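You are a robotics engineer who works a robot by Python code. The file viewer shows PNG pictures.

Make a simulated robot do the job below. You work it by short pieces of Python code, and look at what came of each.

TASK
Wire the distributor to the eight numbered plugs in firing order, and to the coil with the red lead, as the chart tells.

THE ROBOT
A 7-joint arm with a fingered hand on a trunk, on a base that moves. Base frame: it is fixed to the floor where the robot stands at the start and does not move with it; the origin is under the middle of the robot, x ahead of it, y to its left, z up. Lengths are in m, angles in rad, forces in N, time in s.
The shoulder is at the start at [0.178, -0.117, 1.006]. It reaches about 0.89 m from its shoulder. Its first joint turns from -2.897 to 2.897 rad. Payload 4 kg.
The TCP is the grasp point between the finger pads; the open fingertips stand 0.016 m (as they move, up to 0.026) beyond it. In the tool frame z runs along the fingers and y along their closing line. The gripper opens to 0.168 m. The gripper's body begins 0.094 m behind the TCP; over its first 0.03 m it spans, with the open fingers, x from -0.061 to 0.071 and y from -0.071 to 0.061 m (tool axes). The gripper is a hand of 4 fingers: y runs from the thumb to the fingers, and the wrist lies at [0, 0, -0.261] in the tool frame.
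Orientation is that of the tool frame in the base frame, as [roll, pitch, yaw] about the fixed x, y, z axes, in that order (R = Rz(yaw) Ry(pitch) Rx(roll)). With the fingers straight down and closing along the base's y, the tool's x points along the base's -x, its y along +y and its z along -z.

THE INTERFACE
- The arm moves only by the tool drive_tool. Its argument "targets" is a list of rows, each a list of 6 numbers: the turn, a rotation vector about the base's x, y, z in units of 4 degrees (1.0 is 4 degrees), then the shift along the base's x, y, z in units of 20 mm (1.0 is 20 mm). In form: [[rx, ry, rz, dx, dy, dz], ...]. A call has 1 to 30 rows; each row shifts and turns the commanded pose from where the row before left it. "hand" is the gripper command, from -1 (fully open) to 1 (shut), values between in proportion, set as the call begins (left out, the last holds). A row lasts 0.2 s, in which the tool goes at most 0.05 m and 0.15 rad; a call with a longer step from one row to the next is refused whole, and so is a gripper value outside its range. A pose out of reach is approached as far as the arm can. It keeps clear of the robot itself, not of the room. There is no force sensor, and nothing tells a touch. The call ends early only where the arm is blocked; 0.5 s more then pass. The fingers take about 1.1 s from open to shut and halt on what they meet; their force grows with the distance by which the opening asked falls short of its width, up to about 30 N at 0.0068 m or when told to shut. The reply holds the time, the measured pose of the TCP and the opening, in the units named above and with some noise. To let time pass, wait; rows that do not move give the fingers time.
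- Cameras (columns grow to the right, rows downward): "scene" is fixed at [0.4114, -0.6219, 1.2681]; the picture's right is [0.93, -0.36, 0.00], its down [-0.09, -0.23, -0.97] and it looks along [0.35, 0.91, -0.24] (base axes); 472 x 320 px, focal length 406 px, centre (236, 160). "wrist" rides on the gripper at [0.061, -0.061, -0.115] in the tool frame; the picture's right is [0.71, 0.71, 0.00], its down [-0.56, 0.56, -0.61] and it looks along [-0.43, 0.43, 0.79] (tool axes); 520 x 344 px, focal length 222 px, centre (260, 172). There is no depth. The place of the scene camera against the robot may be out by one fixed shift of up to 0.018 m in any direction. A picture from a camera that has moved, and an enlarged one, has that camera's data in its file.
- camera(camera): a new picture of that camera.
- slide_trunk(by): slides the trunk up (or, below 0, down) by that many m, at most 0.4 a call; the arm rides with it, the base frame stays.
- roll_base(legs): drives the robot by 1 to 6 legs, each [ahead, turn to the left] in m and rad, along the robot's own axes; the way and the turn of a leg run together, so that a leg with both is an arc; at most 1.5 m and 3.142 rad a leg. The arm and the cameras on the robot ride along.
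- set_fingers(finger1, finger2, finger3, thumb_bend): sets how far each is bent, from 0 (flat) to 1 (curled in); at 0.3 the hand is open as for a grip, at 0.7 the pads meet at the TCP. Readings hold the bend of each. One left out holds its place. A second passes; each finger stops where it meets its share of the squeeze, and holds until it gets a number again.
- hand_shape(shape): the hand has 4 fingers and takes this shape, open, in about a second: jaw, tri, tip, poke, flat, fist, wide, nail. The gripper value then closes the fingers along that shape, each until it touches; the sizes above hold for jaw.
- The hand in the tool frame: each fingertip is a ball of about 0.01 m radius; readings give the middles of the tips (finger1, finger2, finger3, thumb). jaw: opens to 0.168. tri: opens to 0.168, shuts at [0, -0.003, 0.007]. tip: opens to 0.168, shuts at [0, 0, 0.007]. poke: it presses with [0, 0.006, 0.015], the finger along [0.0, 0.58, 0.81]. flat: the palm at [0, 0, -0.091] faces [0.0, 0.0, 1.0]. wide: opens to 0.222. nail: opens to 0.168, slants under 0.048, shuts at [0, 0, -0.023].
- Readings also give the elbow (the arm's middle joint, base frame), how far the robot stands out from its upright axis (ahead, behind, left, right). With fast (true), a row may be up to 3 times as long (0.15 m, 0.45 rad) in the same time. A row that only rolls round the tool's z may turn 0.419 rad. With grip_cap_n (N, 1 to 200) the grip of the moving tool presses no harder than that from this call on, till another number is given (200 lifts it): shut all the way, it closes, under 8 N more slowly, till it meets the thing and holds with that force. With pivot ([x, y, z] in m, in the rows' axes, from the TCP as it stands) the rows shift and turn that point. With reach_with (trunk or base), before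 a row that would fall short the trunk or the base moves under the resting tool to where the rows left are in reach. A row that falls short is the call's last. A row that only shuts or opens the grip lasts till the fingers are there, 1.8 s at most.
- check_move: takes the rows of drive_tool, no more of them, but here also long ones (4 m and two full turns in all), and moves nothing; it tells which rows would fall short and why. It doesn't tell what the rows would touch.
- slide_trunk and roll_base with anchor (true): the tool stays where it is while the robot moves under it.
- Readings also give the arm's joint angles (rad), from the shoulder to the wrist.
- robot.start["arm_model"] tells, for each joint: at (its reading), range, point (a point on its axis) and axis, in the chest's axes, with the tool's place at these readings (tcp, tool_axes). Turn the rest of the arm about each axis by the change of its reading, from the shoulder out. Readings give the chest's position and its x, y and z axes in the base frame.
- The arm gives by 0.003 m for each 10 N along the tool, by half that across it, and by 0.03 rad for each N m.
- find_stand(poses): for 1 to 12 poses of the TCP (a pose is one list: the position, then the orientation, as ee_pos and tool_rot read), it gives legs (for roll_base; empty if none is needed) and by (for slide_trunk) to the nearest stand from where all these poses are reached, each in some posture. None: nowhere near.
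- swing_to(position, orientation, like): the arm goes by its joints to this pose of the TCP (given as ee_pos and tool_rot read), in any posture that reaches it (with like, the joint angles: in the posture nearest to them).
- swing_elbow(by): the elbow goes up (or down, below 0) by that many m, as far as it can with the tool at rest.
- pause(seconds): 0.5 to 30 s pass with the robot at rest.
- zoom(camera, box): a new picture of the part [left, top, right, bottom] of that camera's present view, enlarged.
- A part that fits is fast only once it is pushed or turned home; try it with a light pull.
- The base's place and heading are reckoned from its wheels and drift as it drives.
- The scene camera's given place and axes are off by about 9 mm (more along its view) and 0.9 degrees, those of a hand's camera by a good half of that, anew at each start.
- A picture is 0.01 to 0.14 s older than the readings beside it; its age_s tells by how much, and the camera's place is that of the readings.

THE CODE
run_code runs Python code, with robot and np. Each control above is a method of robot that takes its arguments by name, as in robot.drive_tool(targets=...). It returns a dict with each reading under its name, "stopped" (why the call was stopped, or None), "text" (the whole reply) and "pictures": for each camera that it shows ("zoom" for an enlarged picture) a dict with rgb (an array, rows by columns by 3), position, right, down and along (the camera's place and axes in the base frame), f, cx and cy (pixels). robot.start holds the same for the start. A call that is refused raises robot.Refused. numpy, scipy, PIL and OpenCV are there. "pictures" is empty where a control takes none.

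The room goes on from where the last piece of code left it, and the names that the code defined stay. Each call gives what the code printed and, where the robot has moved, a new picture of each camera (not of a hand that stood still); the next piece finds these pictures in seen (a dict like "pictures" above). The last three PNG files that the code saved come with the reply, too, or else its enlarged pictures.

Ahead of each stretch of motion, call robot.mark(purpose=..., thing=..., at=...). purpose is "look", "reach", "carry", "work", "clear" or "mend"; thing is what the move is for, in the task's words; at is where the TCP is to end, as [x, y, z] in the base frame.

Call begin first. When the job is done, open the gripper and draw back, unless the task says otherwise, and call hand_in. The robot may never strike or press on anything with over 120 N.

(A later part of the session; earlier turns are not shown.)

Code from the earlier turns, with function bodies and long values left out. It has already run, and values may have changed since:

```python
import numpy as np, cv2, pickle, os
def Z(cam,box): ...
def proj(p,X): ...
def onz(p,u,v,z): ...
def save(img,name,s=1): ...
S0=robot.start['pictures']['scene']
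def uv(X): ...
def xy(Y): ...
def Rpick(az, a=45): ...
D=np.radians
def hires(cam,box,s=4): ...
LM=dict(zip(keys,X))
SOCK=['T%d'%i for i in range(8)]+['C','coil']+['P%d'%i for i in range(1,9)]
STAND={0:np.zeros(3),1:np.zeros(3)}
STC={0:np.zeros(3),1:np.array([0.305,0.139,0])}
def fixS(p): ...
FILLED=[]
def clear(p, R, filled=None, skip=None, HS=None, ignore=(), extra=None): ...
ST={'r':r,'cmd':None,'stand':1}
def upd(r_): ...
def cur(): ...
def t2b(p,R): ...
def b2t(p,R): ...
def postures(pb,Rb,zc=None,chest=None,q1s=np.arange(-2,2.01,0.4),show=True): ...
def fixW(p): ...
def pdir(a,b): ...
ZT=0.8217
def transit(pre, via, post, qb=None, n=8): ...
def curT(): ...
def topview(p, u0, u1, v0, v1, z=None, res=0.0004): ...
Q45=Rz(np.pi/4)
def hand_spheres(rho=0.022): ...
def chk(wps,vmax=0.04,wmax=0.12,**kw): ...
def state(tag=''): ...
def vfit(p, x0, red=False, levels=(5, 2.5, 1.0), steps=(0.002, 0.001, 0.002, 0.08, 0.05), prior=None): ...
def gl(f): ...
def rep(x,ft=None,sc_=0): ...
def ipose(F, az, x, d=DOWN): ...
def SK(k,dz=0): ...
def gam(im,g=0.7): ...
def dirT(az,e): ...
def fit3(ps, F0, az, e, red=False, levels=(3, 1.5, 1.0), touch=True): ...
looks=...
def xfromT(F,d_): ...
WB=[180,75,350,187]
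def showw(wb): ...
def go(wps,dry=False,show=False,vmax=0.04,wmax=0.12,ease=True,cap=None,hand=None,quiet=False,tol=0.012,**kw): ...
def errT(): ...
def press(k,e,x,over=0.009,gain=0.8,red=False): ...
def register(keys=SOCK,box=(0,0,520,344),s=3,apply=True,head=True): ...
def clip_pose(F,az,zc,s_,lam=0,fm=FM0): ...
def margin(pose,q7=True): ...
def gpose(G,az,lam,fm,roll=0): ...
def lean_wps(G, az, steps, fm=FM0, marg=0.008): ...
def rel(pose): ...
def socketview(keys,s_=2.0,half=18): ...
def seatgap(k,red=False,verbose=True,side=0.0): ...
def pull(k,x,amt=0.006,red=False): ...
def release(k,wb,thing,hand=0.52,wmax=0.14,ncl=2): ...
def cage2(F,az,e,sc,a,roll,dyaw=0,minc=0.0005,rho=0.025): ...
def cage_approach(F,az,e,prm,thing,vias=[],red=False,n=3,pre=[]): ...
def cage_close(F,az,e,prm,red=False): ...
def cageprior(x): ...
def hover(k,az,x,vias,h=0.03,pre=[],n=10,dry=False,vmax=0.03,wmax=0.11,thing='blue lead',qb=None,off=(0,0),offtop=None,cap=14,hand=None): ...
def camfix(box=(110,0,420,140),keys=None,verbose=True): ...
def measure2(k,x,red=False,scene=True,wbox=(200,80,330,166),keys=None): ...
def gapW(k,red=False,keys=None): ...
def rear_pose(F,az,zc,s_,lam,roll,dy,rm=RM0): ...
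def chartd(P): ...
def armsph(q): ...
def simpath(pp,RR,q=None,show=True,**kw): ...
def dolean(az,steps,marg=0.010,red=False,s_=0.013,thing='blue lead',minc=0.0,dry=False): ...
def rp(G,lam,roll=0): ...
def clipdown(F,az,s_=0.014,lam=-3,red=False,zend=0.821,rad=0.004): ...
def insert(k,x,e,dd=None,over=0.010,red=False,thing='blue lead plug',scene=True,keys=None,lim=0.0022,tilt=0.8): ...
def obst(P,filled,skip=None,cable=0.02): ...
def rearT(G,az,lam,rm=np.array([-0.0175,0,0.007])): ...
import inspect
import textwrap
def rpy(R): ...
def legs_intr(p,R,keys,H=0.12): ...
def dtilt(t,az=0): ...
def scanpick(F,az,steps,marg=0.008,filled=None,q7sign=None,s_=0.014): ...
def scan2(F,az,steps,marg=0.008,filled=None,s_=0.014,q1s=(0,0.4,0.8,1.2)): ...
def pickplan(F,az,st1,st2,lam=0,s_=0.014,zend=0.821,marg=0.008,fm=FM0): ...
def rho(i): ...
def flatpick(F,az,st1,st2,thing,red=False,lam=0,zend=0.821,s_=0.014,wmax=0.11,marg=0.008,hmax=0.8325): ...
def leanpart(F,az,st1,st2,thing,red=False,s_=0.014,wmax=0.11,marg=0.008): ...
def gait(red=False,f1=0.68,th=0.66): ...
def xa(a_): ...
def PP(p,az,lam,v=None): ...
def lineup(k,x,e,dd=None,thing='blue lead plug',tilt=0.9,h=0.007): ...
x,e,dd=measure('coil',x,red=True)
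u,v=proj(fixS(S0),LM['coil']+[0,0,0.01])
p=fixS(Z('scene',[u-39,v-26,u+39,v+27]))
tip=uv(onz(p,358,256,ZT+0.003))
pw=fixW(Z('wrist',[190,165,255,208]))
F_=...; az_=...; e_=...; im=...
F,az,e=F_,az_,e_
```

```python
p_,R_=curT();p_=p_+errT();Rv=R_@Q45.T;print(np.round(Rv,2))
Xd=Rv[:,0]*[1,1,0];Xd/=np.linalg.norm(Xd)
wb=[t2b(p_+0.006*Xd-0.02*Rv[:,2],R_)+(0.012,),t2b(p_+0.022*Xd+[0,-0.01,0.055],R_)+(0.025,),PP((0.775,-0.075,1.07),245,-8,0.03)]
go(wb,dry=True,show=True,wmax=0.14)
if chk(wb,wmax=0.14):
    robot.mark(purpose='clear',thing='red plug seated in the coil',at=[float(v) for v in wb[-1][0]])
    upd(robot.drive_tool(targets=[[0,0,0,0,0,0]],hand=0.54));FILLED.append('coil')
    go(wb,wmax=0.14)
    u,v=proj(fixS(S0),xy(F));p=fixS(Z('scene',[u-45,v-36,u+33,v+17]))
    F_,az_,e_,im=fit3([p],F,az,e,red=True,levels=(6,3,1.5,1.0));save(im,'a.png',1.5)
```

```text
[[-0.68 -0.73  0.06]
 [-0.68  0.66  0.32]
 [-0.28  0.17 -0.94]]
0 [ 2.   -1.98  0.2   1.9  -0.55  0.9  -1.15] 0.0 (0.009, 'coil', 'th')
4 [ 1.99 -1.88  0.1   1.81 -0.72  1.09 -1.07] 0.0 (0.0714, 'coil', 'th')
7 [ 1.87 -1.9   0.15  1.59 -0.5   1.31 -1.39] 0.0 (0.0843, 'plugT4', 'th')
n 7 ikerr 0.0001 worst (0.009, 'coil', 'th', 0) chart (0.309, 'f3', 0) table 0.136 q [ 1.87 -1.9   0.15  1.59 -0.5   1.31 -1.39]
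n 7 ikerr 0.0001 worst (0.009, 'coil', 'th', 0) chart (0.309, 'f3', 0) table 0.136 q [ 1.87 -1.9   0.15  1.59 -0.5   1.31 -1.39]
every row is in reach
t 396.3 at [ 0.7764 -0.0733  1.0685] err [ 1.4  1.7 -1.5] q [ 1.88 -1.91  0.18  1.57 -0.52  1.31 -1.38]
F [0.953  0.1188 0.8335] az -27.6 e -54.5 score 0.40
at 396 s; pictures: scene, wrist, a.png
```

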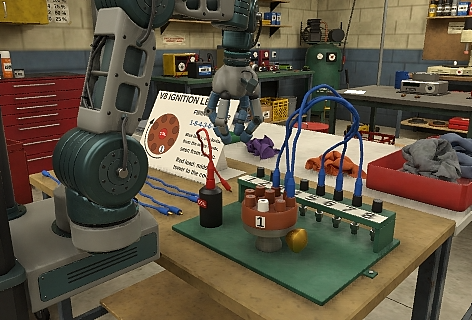

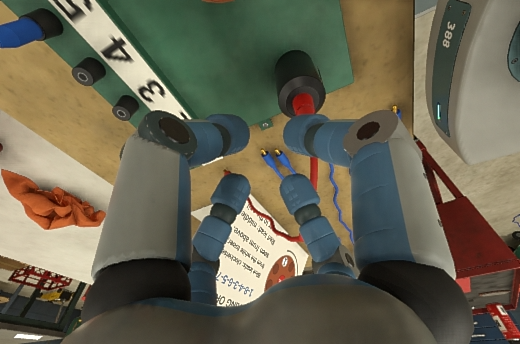

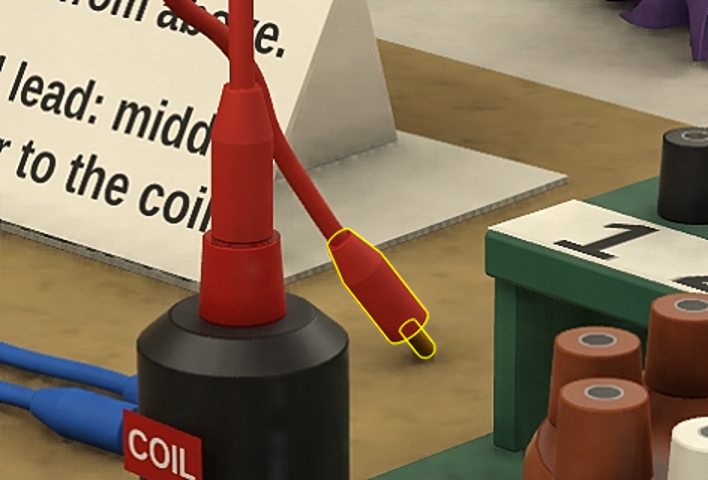

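```python
F,az,e=F_,az_,e_
for prm in ((0.024,56,-20,0),(0.024,56,20,0),(0.024,56,30,0),(0.024,56,15,-8),(0.024,56,22,-5)):
    gp,up=cage2(F,az,e,*prm);v_=gp[1]@Q45.T;print(prm,np.round(gp[0],3),'z',np.round(v_[:,2],2),'Xaz %.0f'%np.degrees(np.arctan2(v_[1,0],v_[0,0])),up,clear(*gp,HS=hand_spheres(0.026),ignore=('table',)));postures(*t2b(*gp),q1s=np.arange(-0.8,2.1,0.4))
```

```text
(0.024, 56, -20, 0) [0.941 0.127 0.86 ] z [-0.04 -0.19 -0.98] Xaz -11 0 (0.0275, 'chart', 'th')
[-0.8   0.62  0.53  1.85  0.27  0.82  2.55] margin 0.45
[-0.4   0.05  0.45  1.98  0.24  0.81  2.74] margin 0.27
[ 0.   -0.52  0.49  1.92  0.23  0.86  2.91] margin 0.09
[ 0.8  -1.49  0.84  1.29  0.3   1.15  2.98] margin 0.02
(0.024, 56, 20, 0) [0.94  0.124 0.86 ] z [ 0.14  0.14 -0.98] Xaz -44 0 (0.0181, 'rail', 'f1')
[ 0.   -0.24  0.26  2.28 -0.12  0.43 -2.85] margin 0.15
[ 0.4  -0.83  0.36  2.12 -0.08  0.47 -2.67] margin 0.33
[ 0.8  -1.32  0.53  1.84 -0.07  0.58 -2.58] margin 0.42
[ 1.2  -1.73  0.74  1.47 -0.07  0.74 -2.57] margin 0.44
[ 1.6  -2.08  1.    0.99 -0.11  0.96 -2.57] margin 0.28
(0.024, 56, 30, 0) [0.939 0.124 0.86 ] z [ 0.21  0.21 -0.96] Xaz -52 0 (0.0162, 'rail', 'f1')
[-0.4   0.47  0.24  2.35 -0.24  0.34 -2.97] margin 0.03
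[ 0.   -0.19  0.22  2.37 -0.17  0.29 -2.75] margin 0.19
[ 0.4  -0.8   0.31  2.23 -0.11  0.32 -2.55] margin 0.33
[ 0.8  -1.31  0.47  1.97 -0.09  0.41 -2.45] margin 0.55
[ 1.2  -1.72  0.67  1.62 -0.09  0.56 -2.43] margin 0.57
[ 1.6  -2.07  0.89  1.21 -0.12  0.75 -2.44] margin 0.29
[ 2.   -2.34  1.5   0.05 -0.46  1.29 -2.2 ] margin 0.01
(0.024, 56, 15, -8) [0.94  0.125 0.86 ] z [ 0.12  0.09 -0.99] Xaz -48 0 (0.0204, 'rail', 'f1')
[-0.4   0.33  0.28  2.24 -0.1   0.5  -2.96] margin 0.04
[ 0.   -0.3   0.28  2.24 -0.06  0.48 -2.75] margin 0.25
[ 0.4  -0.88  0.38  2.07 -0.03  0.54 -2.59] margin 0.41
[ 0.8  -1.36  0.56  1.78 -0.02  0.65 -2.51] margin 0.49
[ 1.2  -1.76  0.77  1.4  -0.02  0.82 -2.51] margin 0.50
[ 1.6  -2.11  1.06  0.87 -0.05  1.06 -2.53] margin 0.25
(0.024, 56, 22, -5) [0.939 0.124 0.86 ] z [ 0.16  0.14 -0.98] Xaz -51 0 (0.0185, 'rail', 'f1')
[-0.4   0.39  0.25  2.3  -0.16  0.42 -2.95] margin 0.06
[ 0.   -0.25  0.25  2.31 -0.11  0.39 -2.73] margin 0.26
[ 0.4  -0.85  0.35  2.15 -0.06  0.43 -2.55] margin 0.41
[ 0.8  -1.34  0.51  1.87 -0.05  0.54 -2.47] margin 0.53
[ 1.2  -1.74  0.72  1.51 -0.05  0.7  -2.46] margin 0.55
[ 1.6  -2.09  0.97  1.05 -0.08  0.91 -2.47] margin 0.27
at 396 s; pictures: none, as the robot has not moved
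```

```python
prm=(0.024,56,22,0)
r=cage_approach(F,az,e,prm,'free plug of the red lead',vias=[(0.87,-0.035,1.05),(0.945,0.065,0.99)],red=True,n=6)
if r:
    F,az,e=r
    pw,ps=looks(F-0.012*dirT(az,e));F2,az2,e2,im=fit3([pw,ps],F,az,e,red=True);save(im,'b.png',1.3);rep(xfromT(F,dirT(az,e)))
```

```text
n 14 ikerr 0.0003 worst (0.018, 'rail', 'f1', 13) chart (0.041, 'f3', 14) table 0.018 q [ 1.48 -1.98  0.89  1.19 -0.1   0.85 -2.54]
n 14 ikerr 0.0003 worst (0.018, 'rail', 'f1', 13) chart (0.041, 'f3', 14) table 0.018 q [ 1.48 -1.98  0.89  1.19 -0.1   0.85 -2.54]
every row is in reach
t 399.1 at [0.9363 0.1209 0.8979] err [ 2.7  3.1 -1.1] q [ 1.47 -1.96  0.8   1.2  -0.11  0.93 -2.53]
 t 399.1 err [ 2.7  3.1 -1.1] gap 0.0327 rho/z f1,th,f2,f3: 25.2/6.2 24.2/6.4 24.9/7.3 24.8/5.9 h [0.8878 0.8951 0.8872 0.896 ]
F [0.9527 0.119  0.8322] az -28.0 e -53.3 score 0.44
F [0.9528 0.1186 0.8333] az -27.3 e -54.5 score 0.41
F [0.0134 0.0037 0.0663] a 54.9 b -0.6 | s47 up37.8 r40.4 | s47 up37.5 r43.1 | s66 up8.6 r15.8 | s67 up9.3 r23.7 score 0.00
at 399 s; pictures: scene, wrist, a.png, b.png
```

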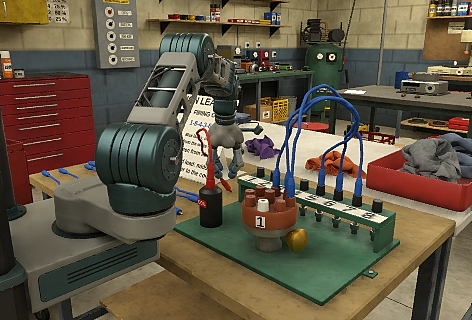

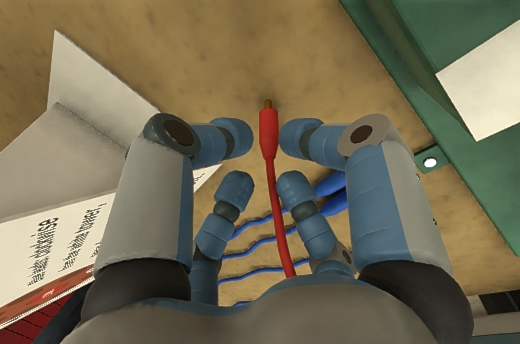

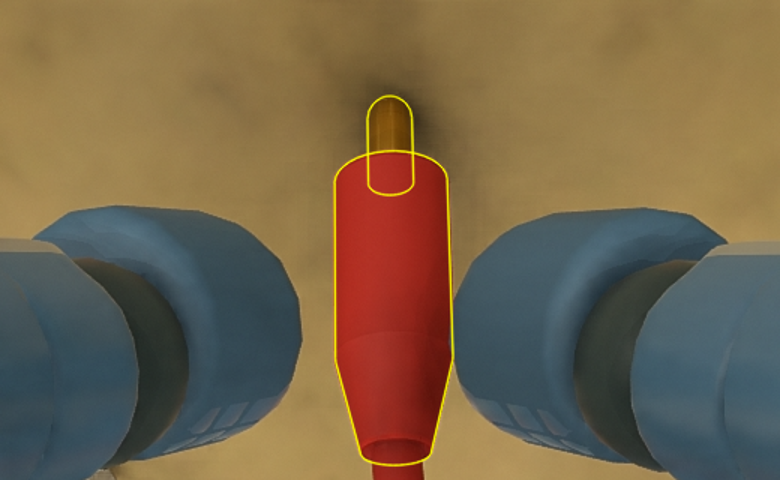

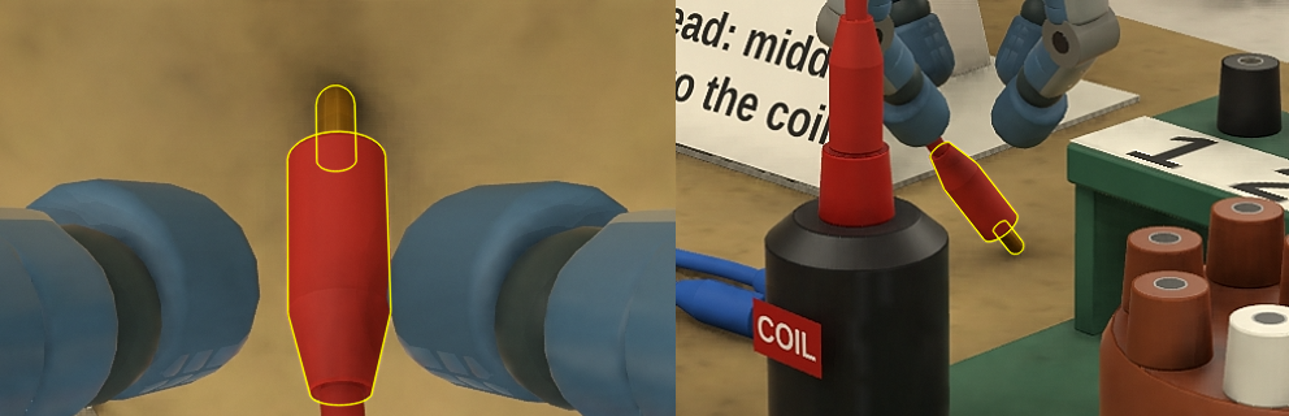

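```python
for az_i in (-68,-60,-37,-22,-8,15,22,35):
    for a_ in (60,70):
        L=postures(*t2b(*ipose(SK('C',-0.005),az_i,xa(a_))),q1s=np.arange(0.8,2.9,0.4),show=False)
        print(az_i,a_,clear(*ipose(SK('C'),az_i,xa(a_)),HS=hand_spheres(0.016),ignore=('C',)),[(float(round(q[0],1)),float(round(m,2))) for m,q in L], np.round(max(L,key=lambda t:t[0])[1],2) if L else None)
```

```text
-68 60 (0.0076, 'plugT5', 'f2') [(1.2, 0.07), (1.6, 0.27), (2.0, 0.01)] [ 1.6  -2.08 -0.01  2.25  0.79  0.8   0.29]
-68 70 (0.0031, 'plugT5', 'f2') [(1.2, 0.13), (1.6, 0.38), (2.0, 0.17)] [ 1.6  -1.88 -0.05  2.19  0.57  0.89  0.22]
-60 60 (0.0059, 'plugT4', 'f2') [(1.2, 0.0), (1.6, 0.24), (2.0, 0.03)] [ 1.6  -2.08 -0.09  2.32  0.74  0.73  0.19]
-60 70 (0.0054, 'plugT5', 'f2') [(1.2, 0.09), (1.6, 0.33), (2.0, 0.2)] [ 1.6  -1.86 -0.1   2.24  0.52  0.84  0.11]
-37 60 (0.005, 'plugT4', 'f2') [(1.6, 0.06), (2.0, 0.17)] [ 2.   -2.19 -0.07  2.27  0.45  0.52 -0.25]
-37 70 (0.0005, 'plugT4', 'f2') [(1.6, 0.21), (2.0, 0.31), (2.4, 0.03)] [ 2.   -2.05  0.01  2.11  0.3   0.74 -0.32]
-22 60 (0.0079, 'plugT4', 'f2') [(2.0, 0.22), (2.4, 0.09)] [ 2.   -2.02 -0.15  2.34  0.22  0.45 -0.52]
-22 70 (0.0034, 'plugT4', 'f2') [(1.6, 0.17), (2.0, 0.41), (2.4, 0.13)] [ 2.   -1.94 -0.04  2.15  0.15  0.69 -0.56]
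-8 60 (0.0052, 'plugT6', 'f3') [(2.0, 0.2), (2.4, 0.25)] [ 2.4  -2.11  0.05  2.13 -0.08  0.45 -0.87]
-8 70 (0.0006, 'plugT6', 'f3') [(1.6, 0.16), (2.0, 0.4), (2.4, 0.22)] [ 2.   -1.82 -0.05  2.17 -0.01  0.68 -0.8 ]
15 60 (0.0057, 'plugT6', 'f3') [(1.6, 0.03), (2.0, 0.27), (2.4, 0.46), (2.8, 0.06)] [ 2.4  -1.88  0.14  2.03 -0.42  0.54 -1.26]
15 70 (0.0058, 'plugT5', 'f3') [(1.2, 0.01), (1.6, 0.19), (2.0, 0.44), (2.4, 0.37), (2.8, 0.06)] [ 2.   -1.64 -0.01  2.12 -0.26  0.72 -1.19]
22 60 (0.0076, 'plugT6', 'f3') [(1.6, 0.07), (2.0, 0.31), (2.4, 0.46), (2.8, 0.06)] [ 2.4  -1.83  0.18  1.97 -0.51  0.59 -1.36]
22 70 (0.0037, 'plugT5', 'f3') [(1.2, 0.04), (1.6, 0.22), (2.0, 0.47), (2.4, 0.41), (2.8, 0.06)] [ 2.   -1.6   0.02  2.09 -0.33  0.75 -1.3 ]
35 60 (0.0054, 'plugT5', 'f3') [(0.8, 0.0), (1.2, 0.01), (1.6, 0.17), (2.0, 0.42), (2.4, 0.46), (2.8, 0.06)] [ 2.4  -1.76  0.29  1.84 -0.67  0.7  -1.51]
35 70 (0.0007, 'plugT5', 'f3') [(0.8, 0.04), (1.2, 0.09), (1.6, 0.28), (2.0, 0.54), (2.4, 0.46), (2.8, 0.06)] [ 2.   -1.53  0.08  2.02 -0.45  0.81 -1.49]
at 399 s; pictures: none, as the robot has not moved
```

```python
x=cage_close(F,az,e,prm,red=True)
if 45<np.degrees(x[3])<80 and abs(x[4])<0.25 and 0.018<x[2]<0.034:
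    xg=x.copy();xg[3]+=D(4);xg[0]-=0.001
    p_,R_=curT()
    tgt=ipose(SK('C',0.03),17,xg);top=ipose(SK('C',0.055)+[-0.012,0.015,0],20,xg)
    qb=postures(*t2b(*tgt),q1s=[2.1],show=False)[0][1]
    wb=transit([(p_+[-0.003,0,0.035],R_,0.02),(np.array([0.915,0.09,0.985]),Rpick(D(275),-4)@Q45)],[(0.85,0.0,1.05),(0.785,-0.11,1.06)],[top,tgt+(0.015,)],qb=qb,n=7)
    go(wb,dry=True,wmax=0.135,vmax=0.035);showw(wb)
    if chk(wb,wmax=0.135,vmax=0.035) and ST['chart']>0.015:
        robot.mark(purpose='carry',thing='red lead to the middle tower',at=[float(v) for v in wb[-1][0]])
        go(wb,wmax=0.135,vmax=0.035,cap=10);state()
        w=fixW(Z('wrist',WB));x,im=vfit(w,xg,red=True,prior=cageprior,levels=(3,1.2))
        x,e,dd=measure2('C',x,red=True)
```

```text
t 400.4 at [0.9379 0.1224 0.8594] err [1.7 0.8 0.1] q [ 1.51 -2.01  0.89  1.2  -0.07  0.83 -2.56]
 t 400.4 err [1.7 0.8 0.1] gap 0.0327 rho/z f1,th,f2,f3: 25.2/6.2 24.2/6.4 24.9/7.3 24.8/5.9 h [0.8494 0.8571 0.8482 0.8574]
 t 401.8 err [1.8 1.1 0.4] gap 0.0158 rho/z f1,th,f2,f3: 15.4/5.6 17.2/6.5 17.2/6.9 18.6/7.7 h [0.852  0.8562 0.8502 0.855 ]
F [ 0.0117 -0.0026  0.0283] a 56.4 b -1.4 | s19 up12.1 r17.6 | s18 up12.4 r15.9 | s32 up-8.4 r16.0 | s31 up-9.3 r14.7 score 0.29
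n 22 ikerr 0.0002 worst (0.0139, 'plugT5', 'f3', 22) chart (0.044, 'f3', 0) table 0.017 q [ 2.4  -1.84  0.12  1.92 -0.52  0.69 -1.21]
[0.933 0.122 0.894] z [ 0.17  0.15 -0.97] Xaz -46
[0.915 0.09  0.985] z [-0.01  0.07 -1.  ] Xaz -85
[0.89  0.057 1.019] z [ 0.04  0.12 -0.99] Xaz -91
[0.864 0.022 1.043] z [ 0.09  0.17 -0.98] Xaz -98
[ 0.839 -0.017  1.053] z [ 0.14  0.2  -0.97] Xaz -107
[ 0.813 -0.06   1.058] z [ 0.21  0.23 -0.95] Xaz -118
[ 0.788 -0.105  1.06 ] z [ 0.29  0.24 -0.93] Xaz -131
[ 0.764 -0.149  1.058] z [ 0.37  0.22 -0.9 ] Xaz -145
[ 0.742 -0.193  1.05 ] z [ 0.46  0.19 -0.87] Xaz -161
[ 0.754 -0.208  1.025] z [ 0.47  0.16 -0.87] Xaz -164
n 22 ikerr 0.0002 worst (0.0139, 'plugT5', 'f3', 22) chart (0.044, 'f3', 0) table 0.017 q [ 2.4  -1.84  0.12  1.92 -0.52  0.69 -1.21]
every row is in reach
STOPPED stopped in row 21: the arm was blocked (arm near the robot's body); the commanded pose is now the measured one [-0.017   0.0228  0.029 ] [-0.0205  0.0073  0.1249] t: 406.3
ee_pos: [0.7582, 0.1402, 1.0544]
tool_rot: [2.765, 0.333, 3.128]
finger_gap: 0.0159
shape: jaw
bend: [0.69, 0.67, 0.66, 0.66]
fingertips: [[0.014, -0.0001, 0.0048], [0.0001, 0.0162, 0.0057], [-0.0175, 0.0003, 0.0073], [0.0002, -0.0165, 0.006]]
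joint angles: [2.302, -1.789, 0.017, 1.922, -0.595, 0.803, -1.192]
elbow: [0.409, 0.0278, 1.3487]
joints allow a turn about the tool's z of: [4.189, -1.745]
trunk travel left (down, up): [-0.57, 0.02]
robot x, y, heading: [0.3636, 0.1668, 0.422]
stands out: [0.398, 0.259, 0.267, 0.293]
chest position: [0.3604, 0.1642, 1.0857]
chest axes: [[0.9104, 0.4137, 0.0006], [-0.4137, 0.9104, 0.0001], [-0.0005, -0.0003, 1.0]]
stopped in row 21: the arm was blocked (arm near the robot's body); the commanded pose is now the measured one
 t 406.3 err None gap 0.0159 rho/z f1,th,f2,f3: 14.0/4.8 16.5/6.0 16.2/5.7 17.5/7.3 h [1.0456 1.0433 1.055  1.0538]
F [ 0.0108 -0.0031  0.0288] a 60.0 b -1.8 | s22 up11.3 r16.7 | s19 up12.3 r15.3 | s32 up-7.6 r15.6 | s30 up-9.4 r13.8 score 0.23
rings ['T1', 'T2', 'T3', 'T7', 'C'] shift [0.5 1.3 2. ] rot [ 0.     -0.0005  0.001 ] rms mm 0.01
F [ 0.0114 -0.003   0.0277] a 59.6 b -1.8 | s21 up10.3 r16.0 | s18 up11.3 r14.5 | s31 up-8.5 r16.0 | s29 up-10.4 r14.5 score 0.21
ball-socket [-5.4 27.5 48. ] d [-0.024 -0.029 -0.999]
at 406 s; pictures: scene, wrist, b.png, a.png
```

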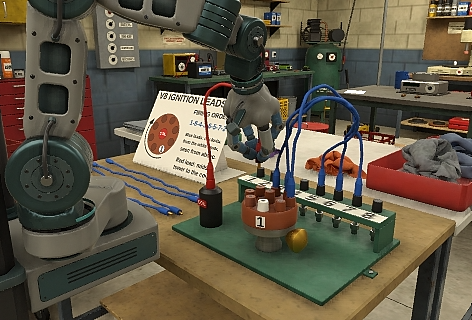

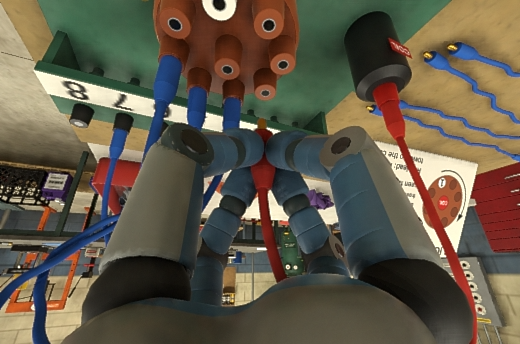

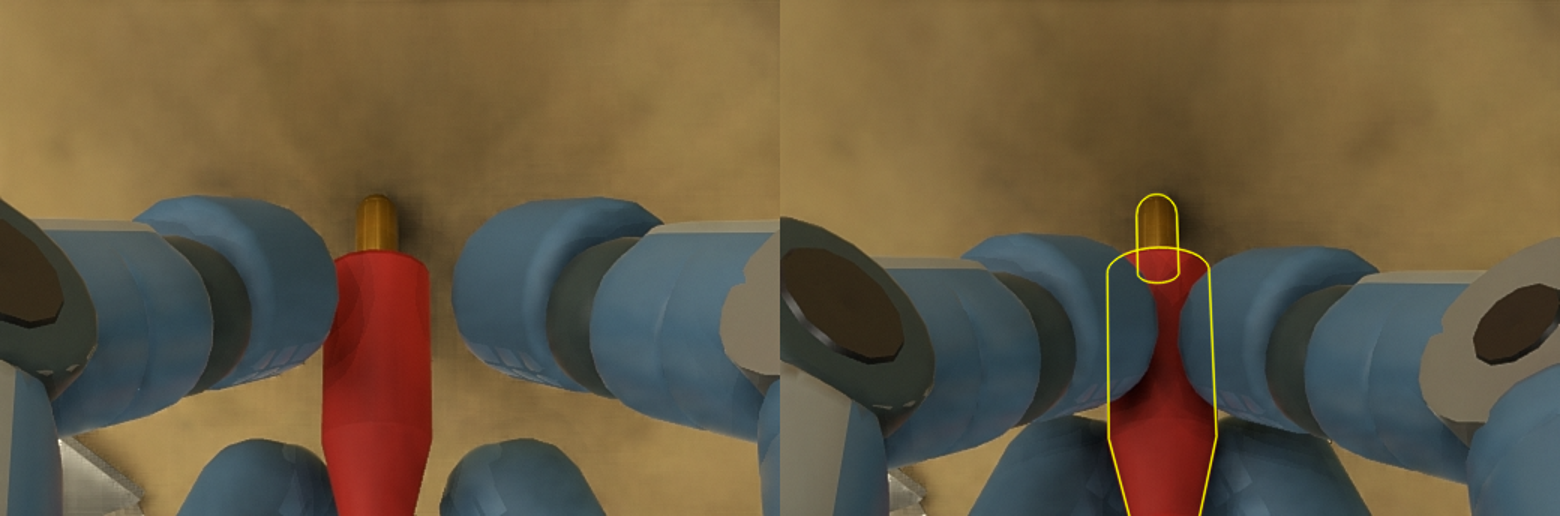

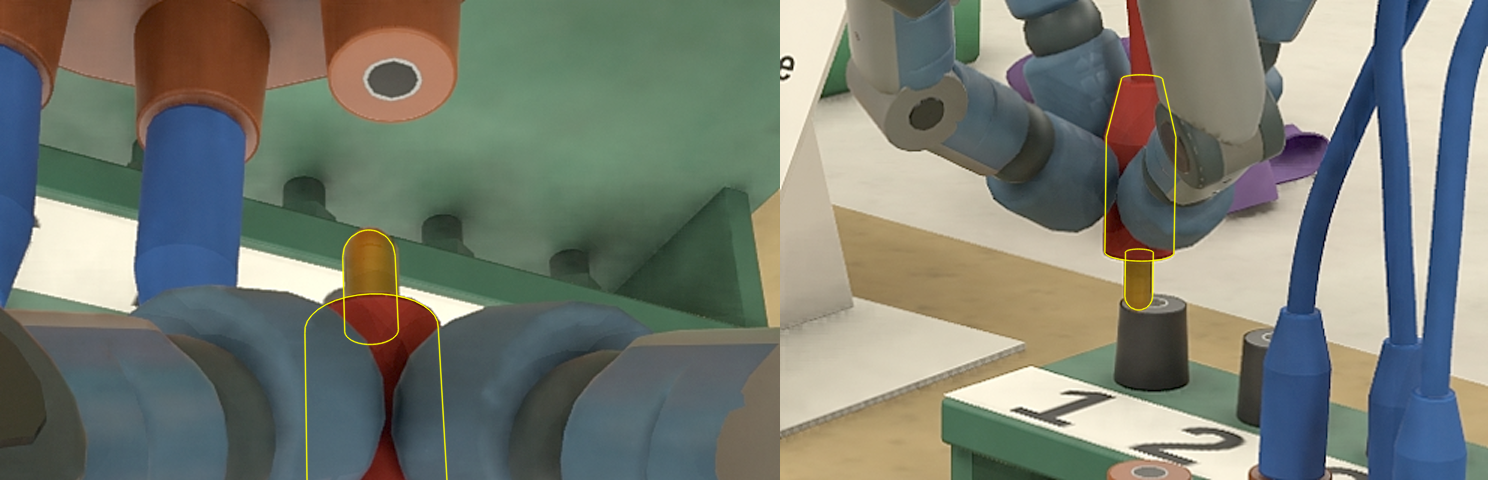

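```python
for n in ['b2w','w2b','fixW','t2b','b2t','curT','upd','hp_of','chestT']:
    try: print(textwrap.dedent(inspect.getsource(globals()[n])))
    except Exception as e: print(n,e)
print(STAND,STC)
```

```text
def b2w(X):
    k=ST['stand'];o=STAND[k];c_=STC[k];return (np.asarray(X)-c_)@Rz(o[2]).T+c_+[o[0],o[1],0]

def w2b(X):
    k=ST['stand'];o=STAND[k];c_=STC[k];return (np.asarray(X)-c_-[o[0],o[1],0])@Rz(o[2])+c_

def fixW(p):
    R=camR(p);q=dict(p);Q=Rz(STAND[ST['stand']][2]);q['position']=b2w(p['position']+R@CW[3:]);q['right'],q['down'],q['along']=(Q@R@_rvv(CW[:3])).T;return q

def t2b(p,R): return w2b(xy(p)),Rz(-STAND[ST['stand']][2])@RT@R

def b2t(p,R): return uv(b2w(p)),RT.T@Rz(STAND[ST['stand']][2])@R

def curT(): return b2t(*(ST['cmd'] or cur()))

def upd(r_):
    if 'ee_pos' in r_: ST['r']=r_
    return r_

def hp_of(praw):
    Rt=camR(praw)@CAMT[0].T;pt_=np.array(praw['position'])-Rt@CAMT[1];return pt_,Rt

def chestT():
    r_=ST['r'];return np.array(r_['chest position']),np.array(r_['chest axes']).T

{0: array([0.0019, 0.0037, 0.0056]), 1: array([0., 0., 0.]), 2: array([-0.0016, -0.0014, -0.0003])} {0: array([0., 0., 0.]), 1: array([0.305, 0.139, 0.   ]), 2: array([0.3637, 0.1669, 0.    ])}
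at 406 s; pictures: none, as the robot has not moved
```

```python
robot.mark(purpose='carry',thing='red lead to the middle tower (base backs off for room)',at=[float(v) for v in cur()[0]])
r_=upd(robot.roll_base(legs=[[-0.06,0]],anchor=True));print(r_['text'])
STAND[3]=STAND[2].copy();STC[3]=np.r_[r_['robot x, y, heading'][:2],0];ST['stand']=3;ST['cmd']=None
im=register(keys=[k for k in SOCK if k not in FILLED and k!='T0'],box=(110,0,420,140),s=4,head=False);save(im,'b.png',1)
x,e,dd=measure2('C',x,red=True)
```

```text
t: 408.2
ee_pos: [0.758, 0.1404, 1.054]
tool_rot: [2.765, 0.33, 3.128]
finger_gap: 0.0159
shape: jaw
bend: [0.69, 0.67, 0.66, 0.66]
fingertips: [[0.014, -0.0001, 0.0048], [0.0001, 0.0162, 0.0057], [-0.0175, 0.0003, 0.0073], [0.0002, -0.0165, 0.006]]
joint angles: [2.138, -1.733, 0.126, 1.791, -0.541, 0.805, -1.127]
elbow: [0.4037, -0.0002, 1.3411]
trunk travel left (down, up): [-0.57, 0.02]
robot x, y, heading: [0.3078, 0.1412, 0.423]
stands out: [0.458, 0.259, 0.267, 0.296]
chest position: [0.3069, 0.1383, 1.086]
chest axes: [[0.9106, 0.4132, -0.0001], [-0.4132, 0.9106, 0.0001], [0.0001, 0.0, 1.0]]
['T1', 'T2', 'T3', 'T7', 'C'] stand [-0.      0.0011 -0.0003] res [ 0.3 -0.3  0.6  0.2  0.4  0.7 -1.  -0.2 -0.2  0.4  0.2  0.2  0. ]
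rings ['T1', 'T2', 'T3', 'T7', 'C'] shift [-1.4 -0.5  2. ] rot [-0.0003 -0.0004  0.0011] rms mm 0.01
F [ 0.0116 -0.0031  0.0273] a 59.8 b -1.6 | s21 up10.0 r15.8 | s18 up10.9 r14.1 | s31 up-8.9 r16.4 | s29 up-10.8 r14.6 score 0.20
ball-socket [-5.3 27.6 47.9] d [-0.024 -0.024 -0.999]
at 408 s; pictures: scene, wrist, b.png, a.png
```

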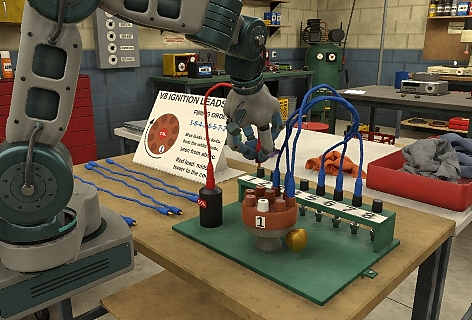

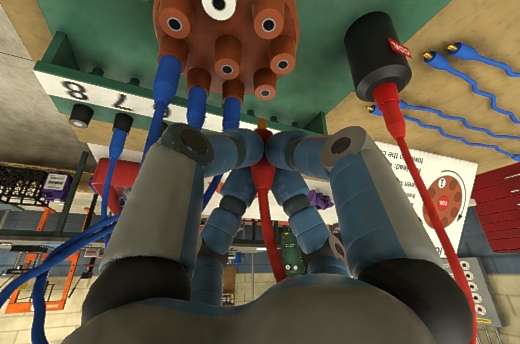

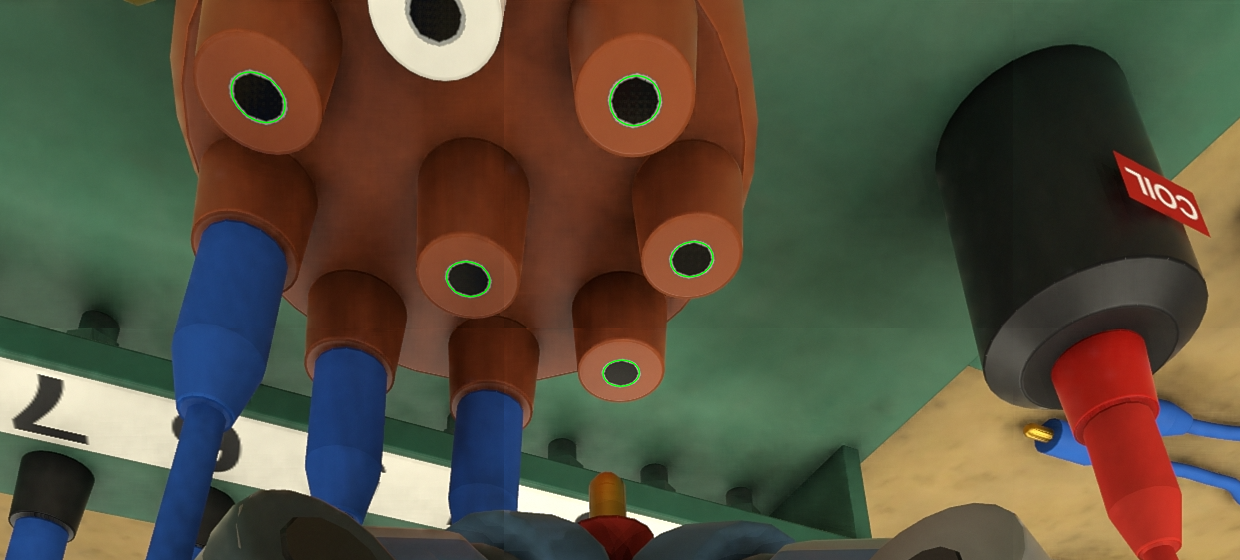

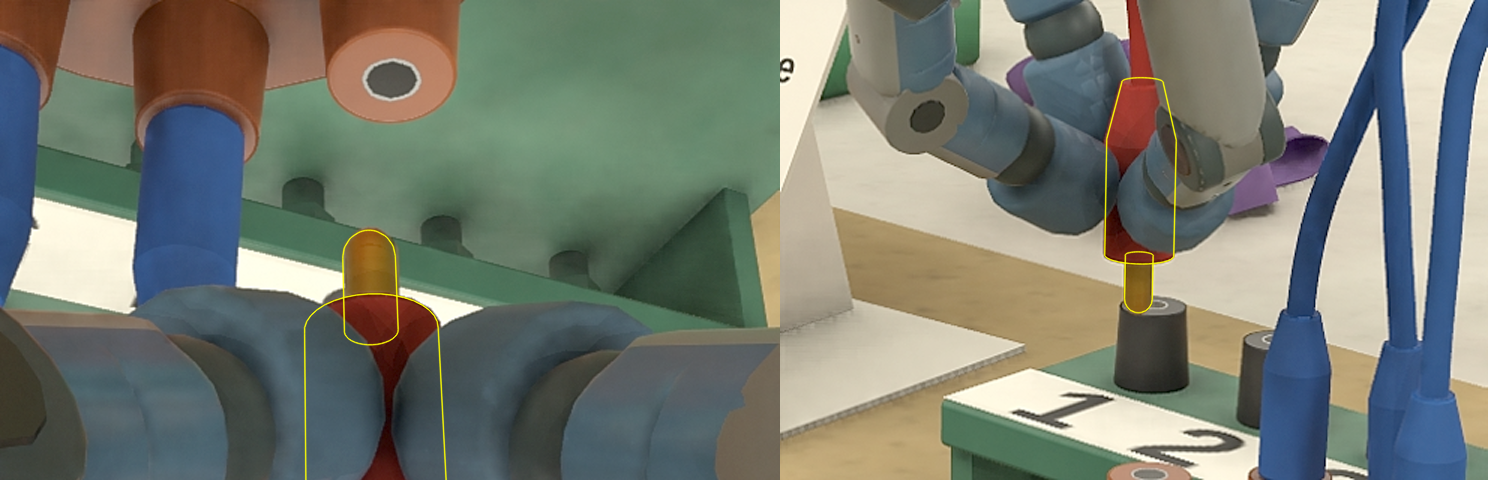

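```python
pm,Rm=b2t(*cur());ballm=pm+Rm@Q45.T@(x[:3]+0.0107*pdir(x[3],x[4]));corr=(ballm-SK('C'))-e;print('corr',np.round(corr*1000,1))
tgt=ipose(SK('C',0.0107+0.010)+corr,19,x);top=ipose(SK('C',0.042)+corr+[-0.005,0.004,0],21,x)
wb=[t2b(*top)+(0.015,),t2b(*tgt)+(0.01,)]
q=go(wb,dry=True,show=True)
if chk(wb) and q[0]<2.24:
    robot.mark(purpose='carry',thing='red lead to the middle tower',at=[float(v) for v in wb[-1][0]])
    go(wb,cap=14);state()
    x,e,dd=measure2('C',x,red=True)
```

```text
corr [-0.3  1.   0.4]
0 [ 2.13 -1.73  0.13  1.79 -0.54  0.81 -1.12] 0.0 (0.033, 'plugT4', 'f3')
4 [ 2.18 -1.71  0.18  1.83 -0.52  0.7  -1.17] 0.0002 (0.0176, 'plugT5', 'f3')
6 [ 2.18 -1.72  0.2   1.85 -0.49  0.66 -1.17] 0.0001 (0.0102, 'plugT5', 'f3')
n 6 ikerr 0.0002 worst (0.0102, 'plugT5', 'f3', 6) chart (0.441, 'f2', 0) table 0.170 q [ 2.18 -1.72  0.2   1.85 -0.49  0.66 -1.17]
n 6 ikerr 0.0002 worst (0.0102, 'plugT5', 'f3', 6) chart (0.441, 'f2', 0) table 0.170 q [ 2.18 -1.72  0.2   1.85 -0.49  0.66 -1.17]
every row is in reach
t 409.9 at [ 0.7537 -0.2079  1.0163] err [-0.8 -1.2  0.3] q [ 2.17 -1.7   0.19  1.86 -0.49  0.65 -1.18]
 t 409.9 err [-0.8 -1.2  0.3] gap 0.0167 rho/z f1,th,f2,f3: 13.2/4.9 15.7/4.3 16.2/5.7 17.5/5.7 h [1.0077 1.0069 1.0174 1.0176]
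rings ['T1', 'T2', 'T3', 'T7', 'C'] shift [ 0.2 -0.1  1.7] rot [ 0.     -0.0009  0.0012] rms mm 0.02
F [ 0.0113 -0.003   0.0276] a 60.7 b -0.8 | s21 up9.2 r15.3 | s20 up11.0 r14.0 | s30 up-9.0 r16.7 | s31 up-10.3 r13.9 score 0.19
ball-socket [ 1.2 -0.2 10.1] d [ 0.015  0.016 -1.   ]
at 410 s; pictures: scene, wrist, a.png
```

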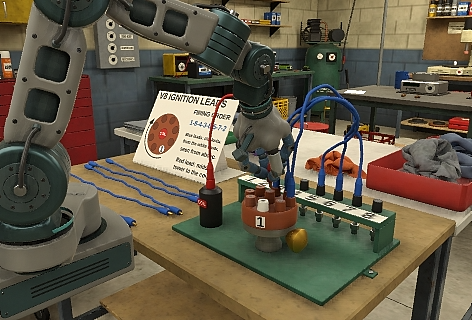

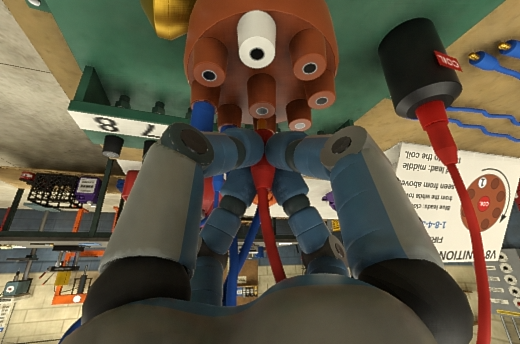

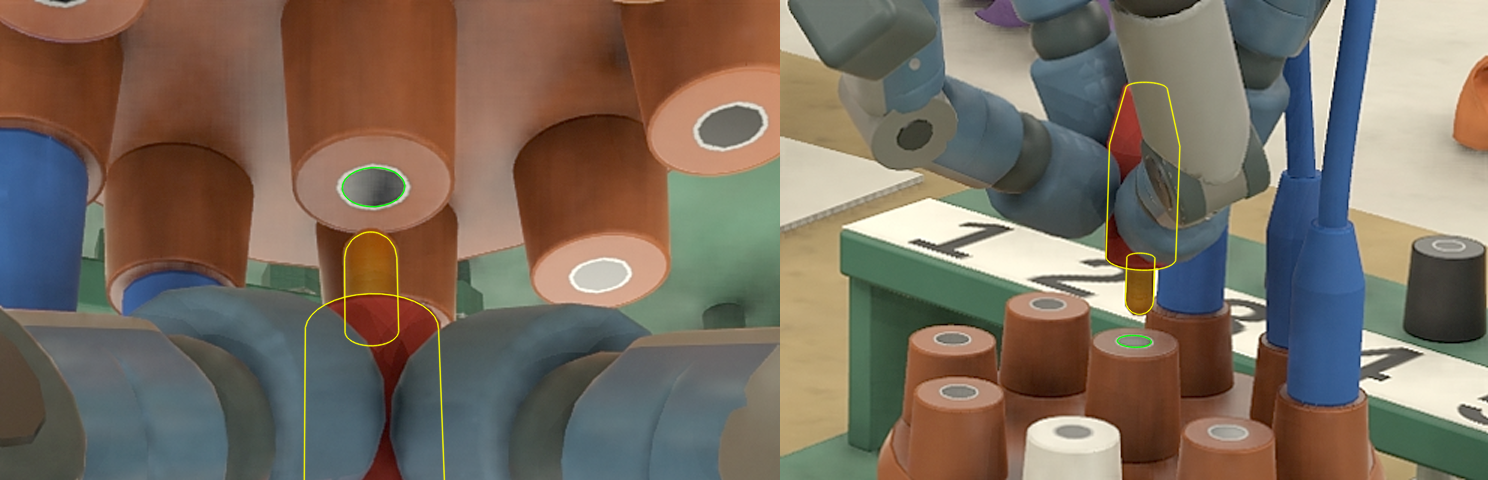

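```python
robot.mark(purpose='work',thing='red lead plug into the middle tower',at=[float(v) for v in cur()[0]-[0,0,0.021]])
im=press('C',e,x,over=0.010,gain=0.8,red=True);save(im,'b.png',1)
```

```text
t 411.5 at [ 0.7543 -0.207   0.9923] err [ 0.8 -0.6  7. ] q [ 2.18 -1.72  0.22  1.92 -0.46  0.56 -1.23]
 t 411.5 err [ 0.8 -0.6  7. ] gap 0.0172 rho/z f1,th,f2,f3: 13.2/4.9 14.6/5.1 16.2/5.7 17.5/5.7 h [0.9836 0.9824 0.9935 0.9938]
face-socket if no slip [ 2.3  1.  -3. ]
at 412 s; pictures: scene, wrist, b.png
```

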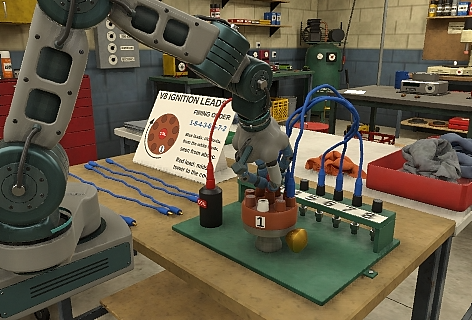

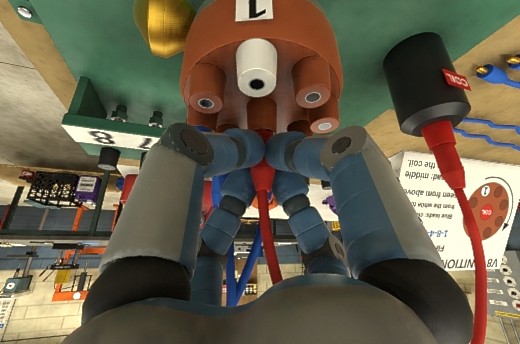

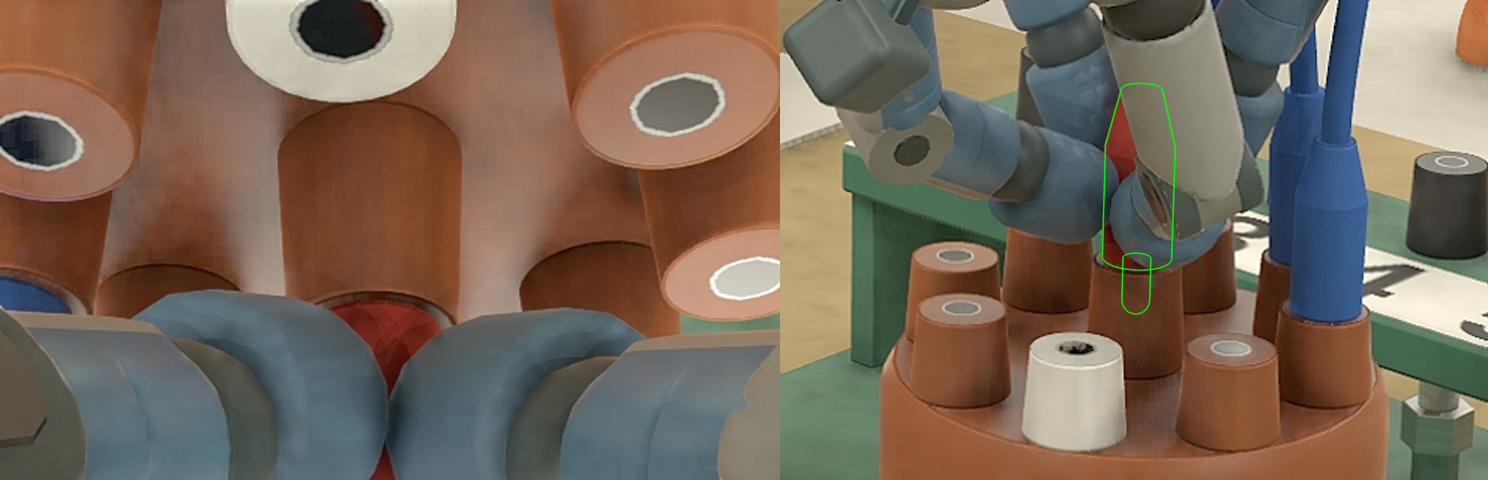

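```python
im=pull('C',x,red=True);save(im,'b.png',1)
def xs(a_,sc): 
    d_=pdir(D(a_),0);return np.r_[np.array([0.001,0,0.007])+sc*d_,D(a_),0]
base=FILLED+['C']
def bestaz(k,filled,a_,sc,azs=range(-180,180,5),rho=0.016,top=3):
    HS=hand_spheres(rho);o=[(clear(*ipose(SK(k),az_,xs(a_,sc)),HS=HS,ignore=(k,),filled=filled),az_) for az_ in azs]
    v=np.array([c[0][0] for c in o]);pk=[i for i in range(len(v)) if v[i]>=v[i-1] and v[i]>v[(i+1)%len(v)]]
    return ' '.join('%d:%.1f(%s)'%(o[i][1],v[i]*1000,o[i][0][1]) for i in sorted(pk,key=lambda i:-v[i])[:top])
for k,extra in (('T3',[]),('T2',['T3']),('T2',[]),('T3',['T2']),('T7',['T2','T3']),('T1',['T2','T3','T7']),('T0',['T1','T2','T3','T7']),('T0',['T2','T3','T7']),('T1',['T0','T2','T3','T7'])):
    for a_,sc in ((56,0.024),(68,0.024),(82,0.024)):
        print(k,extra,a_,bestaz(k,base+extra,a_,sc))
```

```text
t 412.5 at [ 0.7533 -0.2065  0.9946] err [-0.2 -0.  -3.7] q [ 2.17 -1.71  0.21  1.91 -0.46  0.59 -1.22]
 t 412.5 err [-0.2 -0.  -3.7] gap 0.0163 rho/z f1,th,f2,f3: 13.2/4.9 15.8/5.8 15.0/6.6 17.5/5.7 h [0.986  0.9839 0.9947 0.9958]
face-socket if no slip [ 0.2  2.3 -1.8]
T3 [] 56 -55:6.5(plugC) -20:4.0(plugC) -145:1.0(plugT4)
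T3 [] 68 -30:3.7(plugT4) -135:3.4(plugT4) -65:1.9(plugT4)
T3 [] 82 -135:4.2(plugC) -40:3.5(plugC) 140:2.8(plugT5)
T2 ['T3'] 56 -10:6.5(plugC) 25:4.0(plugC) -100:1.0(plugT3)
T2 ['T3'] 68 15:3.7(plugT3) -90:3.4(plugT3) -20:1.9(plugT3)
T2 ['T3'] 82 -90:4.2(plugC) 5:3.5(plugC) -175:2.8(plugT4)
T2 [] 56 -65:16.9(T1) -100:10.0(plugC) 35:7.5(plugC)
T2 [] 68 -65:15.8(plugC) 30:11.0(plugC) 105:3.8(plugC)
T2 [] 82 -60:11.1(plugC) 20:10.1(plugT4) 100:4.6(plugC)
T3 ['T2'] 56 -80:1.1(plugT2) -145:1.0(plugT4) -5:-0.0(plugT2)
T3 ['T2'] 68 -75:-0.7(plugT4) -150:-0.8(plugT4) -10:-2.2(plugT2)
T3 ['T2'] 82 -20:-4.0(plugT2) 70:-4.2(plugT4) 155:-4.3(plugT5)
T7 ['T2', 'T3'] 56 10:6.3(plugC) -25:4.0(plugT6) 100:1.1(plugT6)
T7 ['T2', 'T3'] 68 95:3.5(plugT6) -15:3.3(plugT6) 20:2.2(plugC)
T7 ['T2', 'T3'] 82 90:4.8(plugC) -5:3.2(plugT6) -95:2.6(plugC)
T1 ['T2', 'T3', 'T7'] 56 35:6.5(plugC) 60:2.1(plugC) -55:1.0(plugT2)
T1 ['T2', 'T3', 'T7'] 68 60:3.7(plugT2) -45:3.4(plugT2) 25:1.9(plugT2)
T1 ['T2', 'T3', 'T7'] 82 -45:4.2(plugC) 50:3.5(plugC) -130:2.8(plugT3)
T0 ['T1', 'T2', 'T3', 'T7'] 56 55:1.1(plugT7) -10:1.0(plugT1) 140:-1.0(plugT1)
T0 ['T1', 'T2', 'T3', 'T7'] 68 60:-0.7(plugT1) -15:-0.8(plugT1) 135:-4.7(plugT1)
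T0 ['T1', 'T2', 'T3', 'T7'] 82 -155:-4.2(plugT1) 115:-4.2(plugT6) -70:-4.3(plugT2)
T0 ['T2', 'T3', 'T7'] 56 -35:6.3(plugC) -60:2.2(plugC) 55:1.1(plugT7)
T0 ['T2', 'T3', 'T7'] 68 50:3.5(plugT7) -60:2.9(plugT2) -25:2.2(plugC)
T0 ['T2', 'T3', 'T7'] 82 45:4.8(plugC) -50:3.3(plugT7) 135:2.1(plugC)
T1 ['T0', 'T2', 'T3', 'T7'] 56 10:1.1(plugT0) -55:1.0(plugT2) 95:-1.0(plugT2)
T1 ['T0', 'T2', 'T3', 'T7'] 68 15:-0.7(plugT2) -60:-0.8(plugT2) 90:-4.7(plugT2)
T1 ['T0', 'T2', 'T3', 'T7'] 82 70:-4.1(plugT7) 160:-4.2(plugT2) -115:-4.3(plugT3)
at 413 s; pictures: scene, wrist, b.png
```

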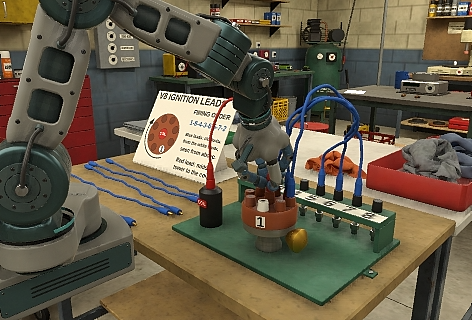

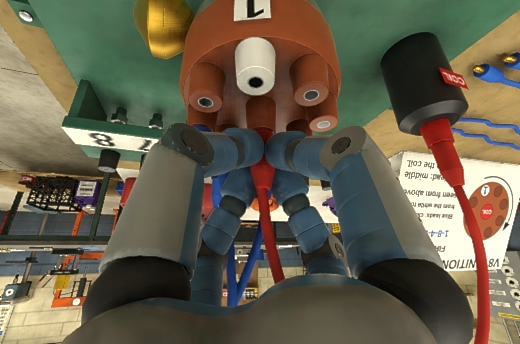

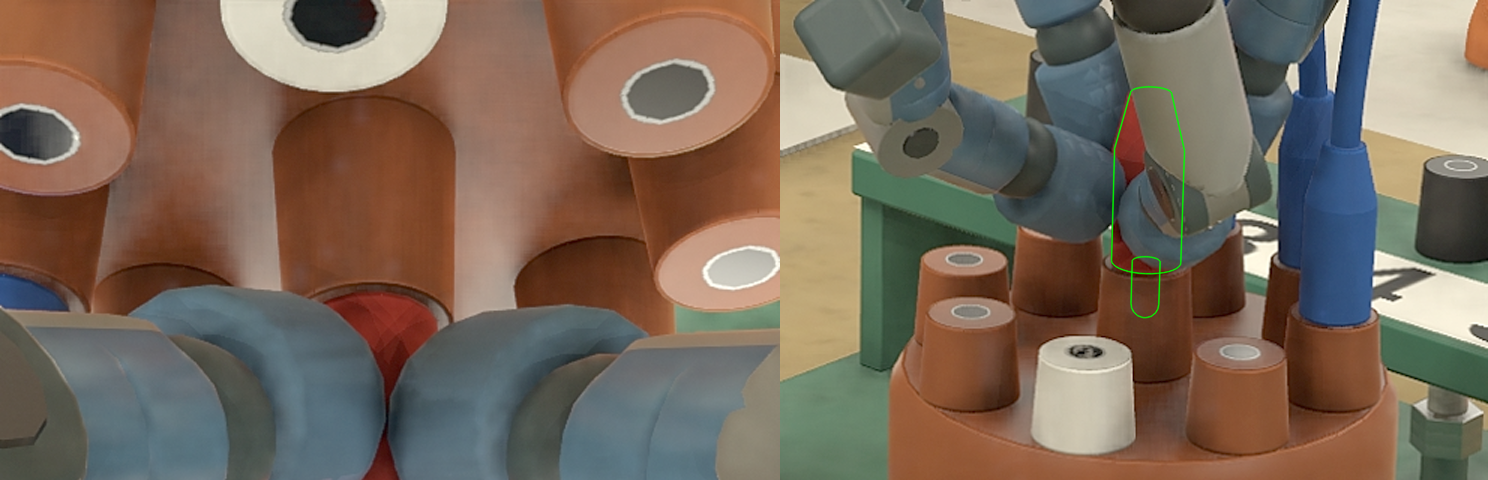

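```python
ps=fixS(hires('scene',(60,140,220,235),5));save(ps['rgb'],'b.png',1.3)
im,px=topview(ps,0.55,0.95,0.0,0.75,z=ZT+0.006,res=0.0006);save(im,'a.png',1)
LEADS={}
for nm,(F0,a0) in dict(L1=((0.611,0.114),-89),L3=((0.713,0.109),-83),L4=((0.736,0.087),-92),L5=((0.828,0.115),-90),L6=((0.853,0.102),-90)).items():
    u,v=proj(fixS(S0),xy(np.r_[F0,0.83]));print(nm,round(u),round(v))
pw=fixW(hires('wrist',(400,20,520,160),5));save(pw['rgb'],'c.png',1)
```

```text
L1 133 223
L3 168 213
L4 179 212
L5 199 201
L6 208 200
at 413 s; pictures: b.png, a.png, c.png
```

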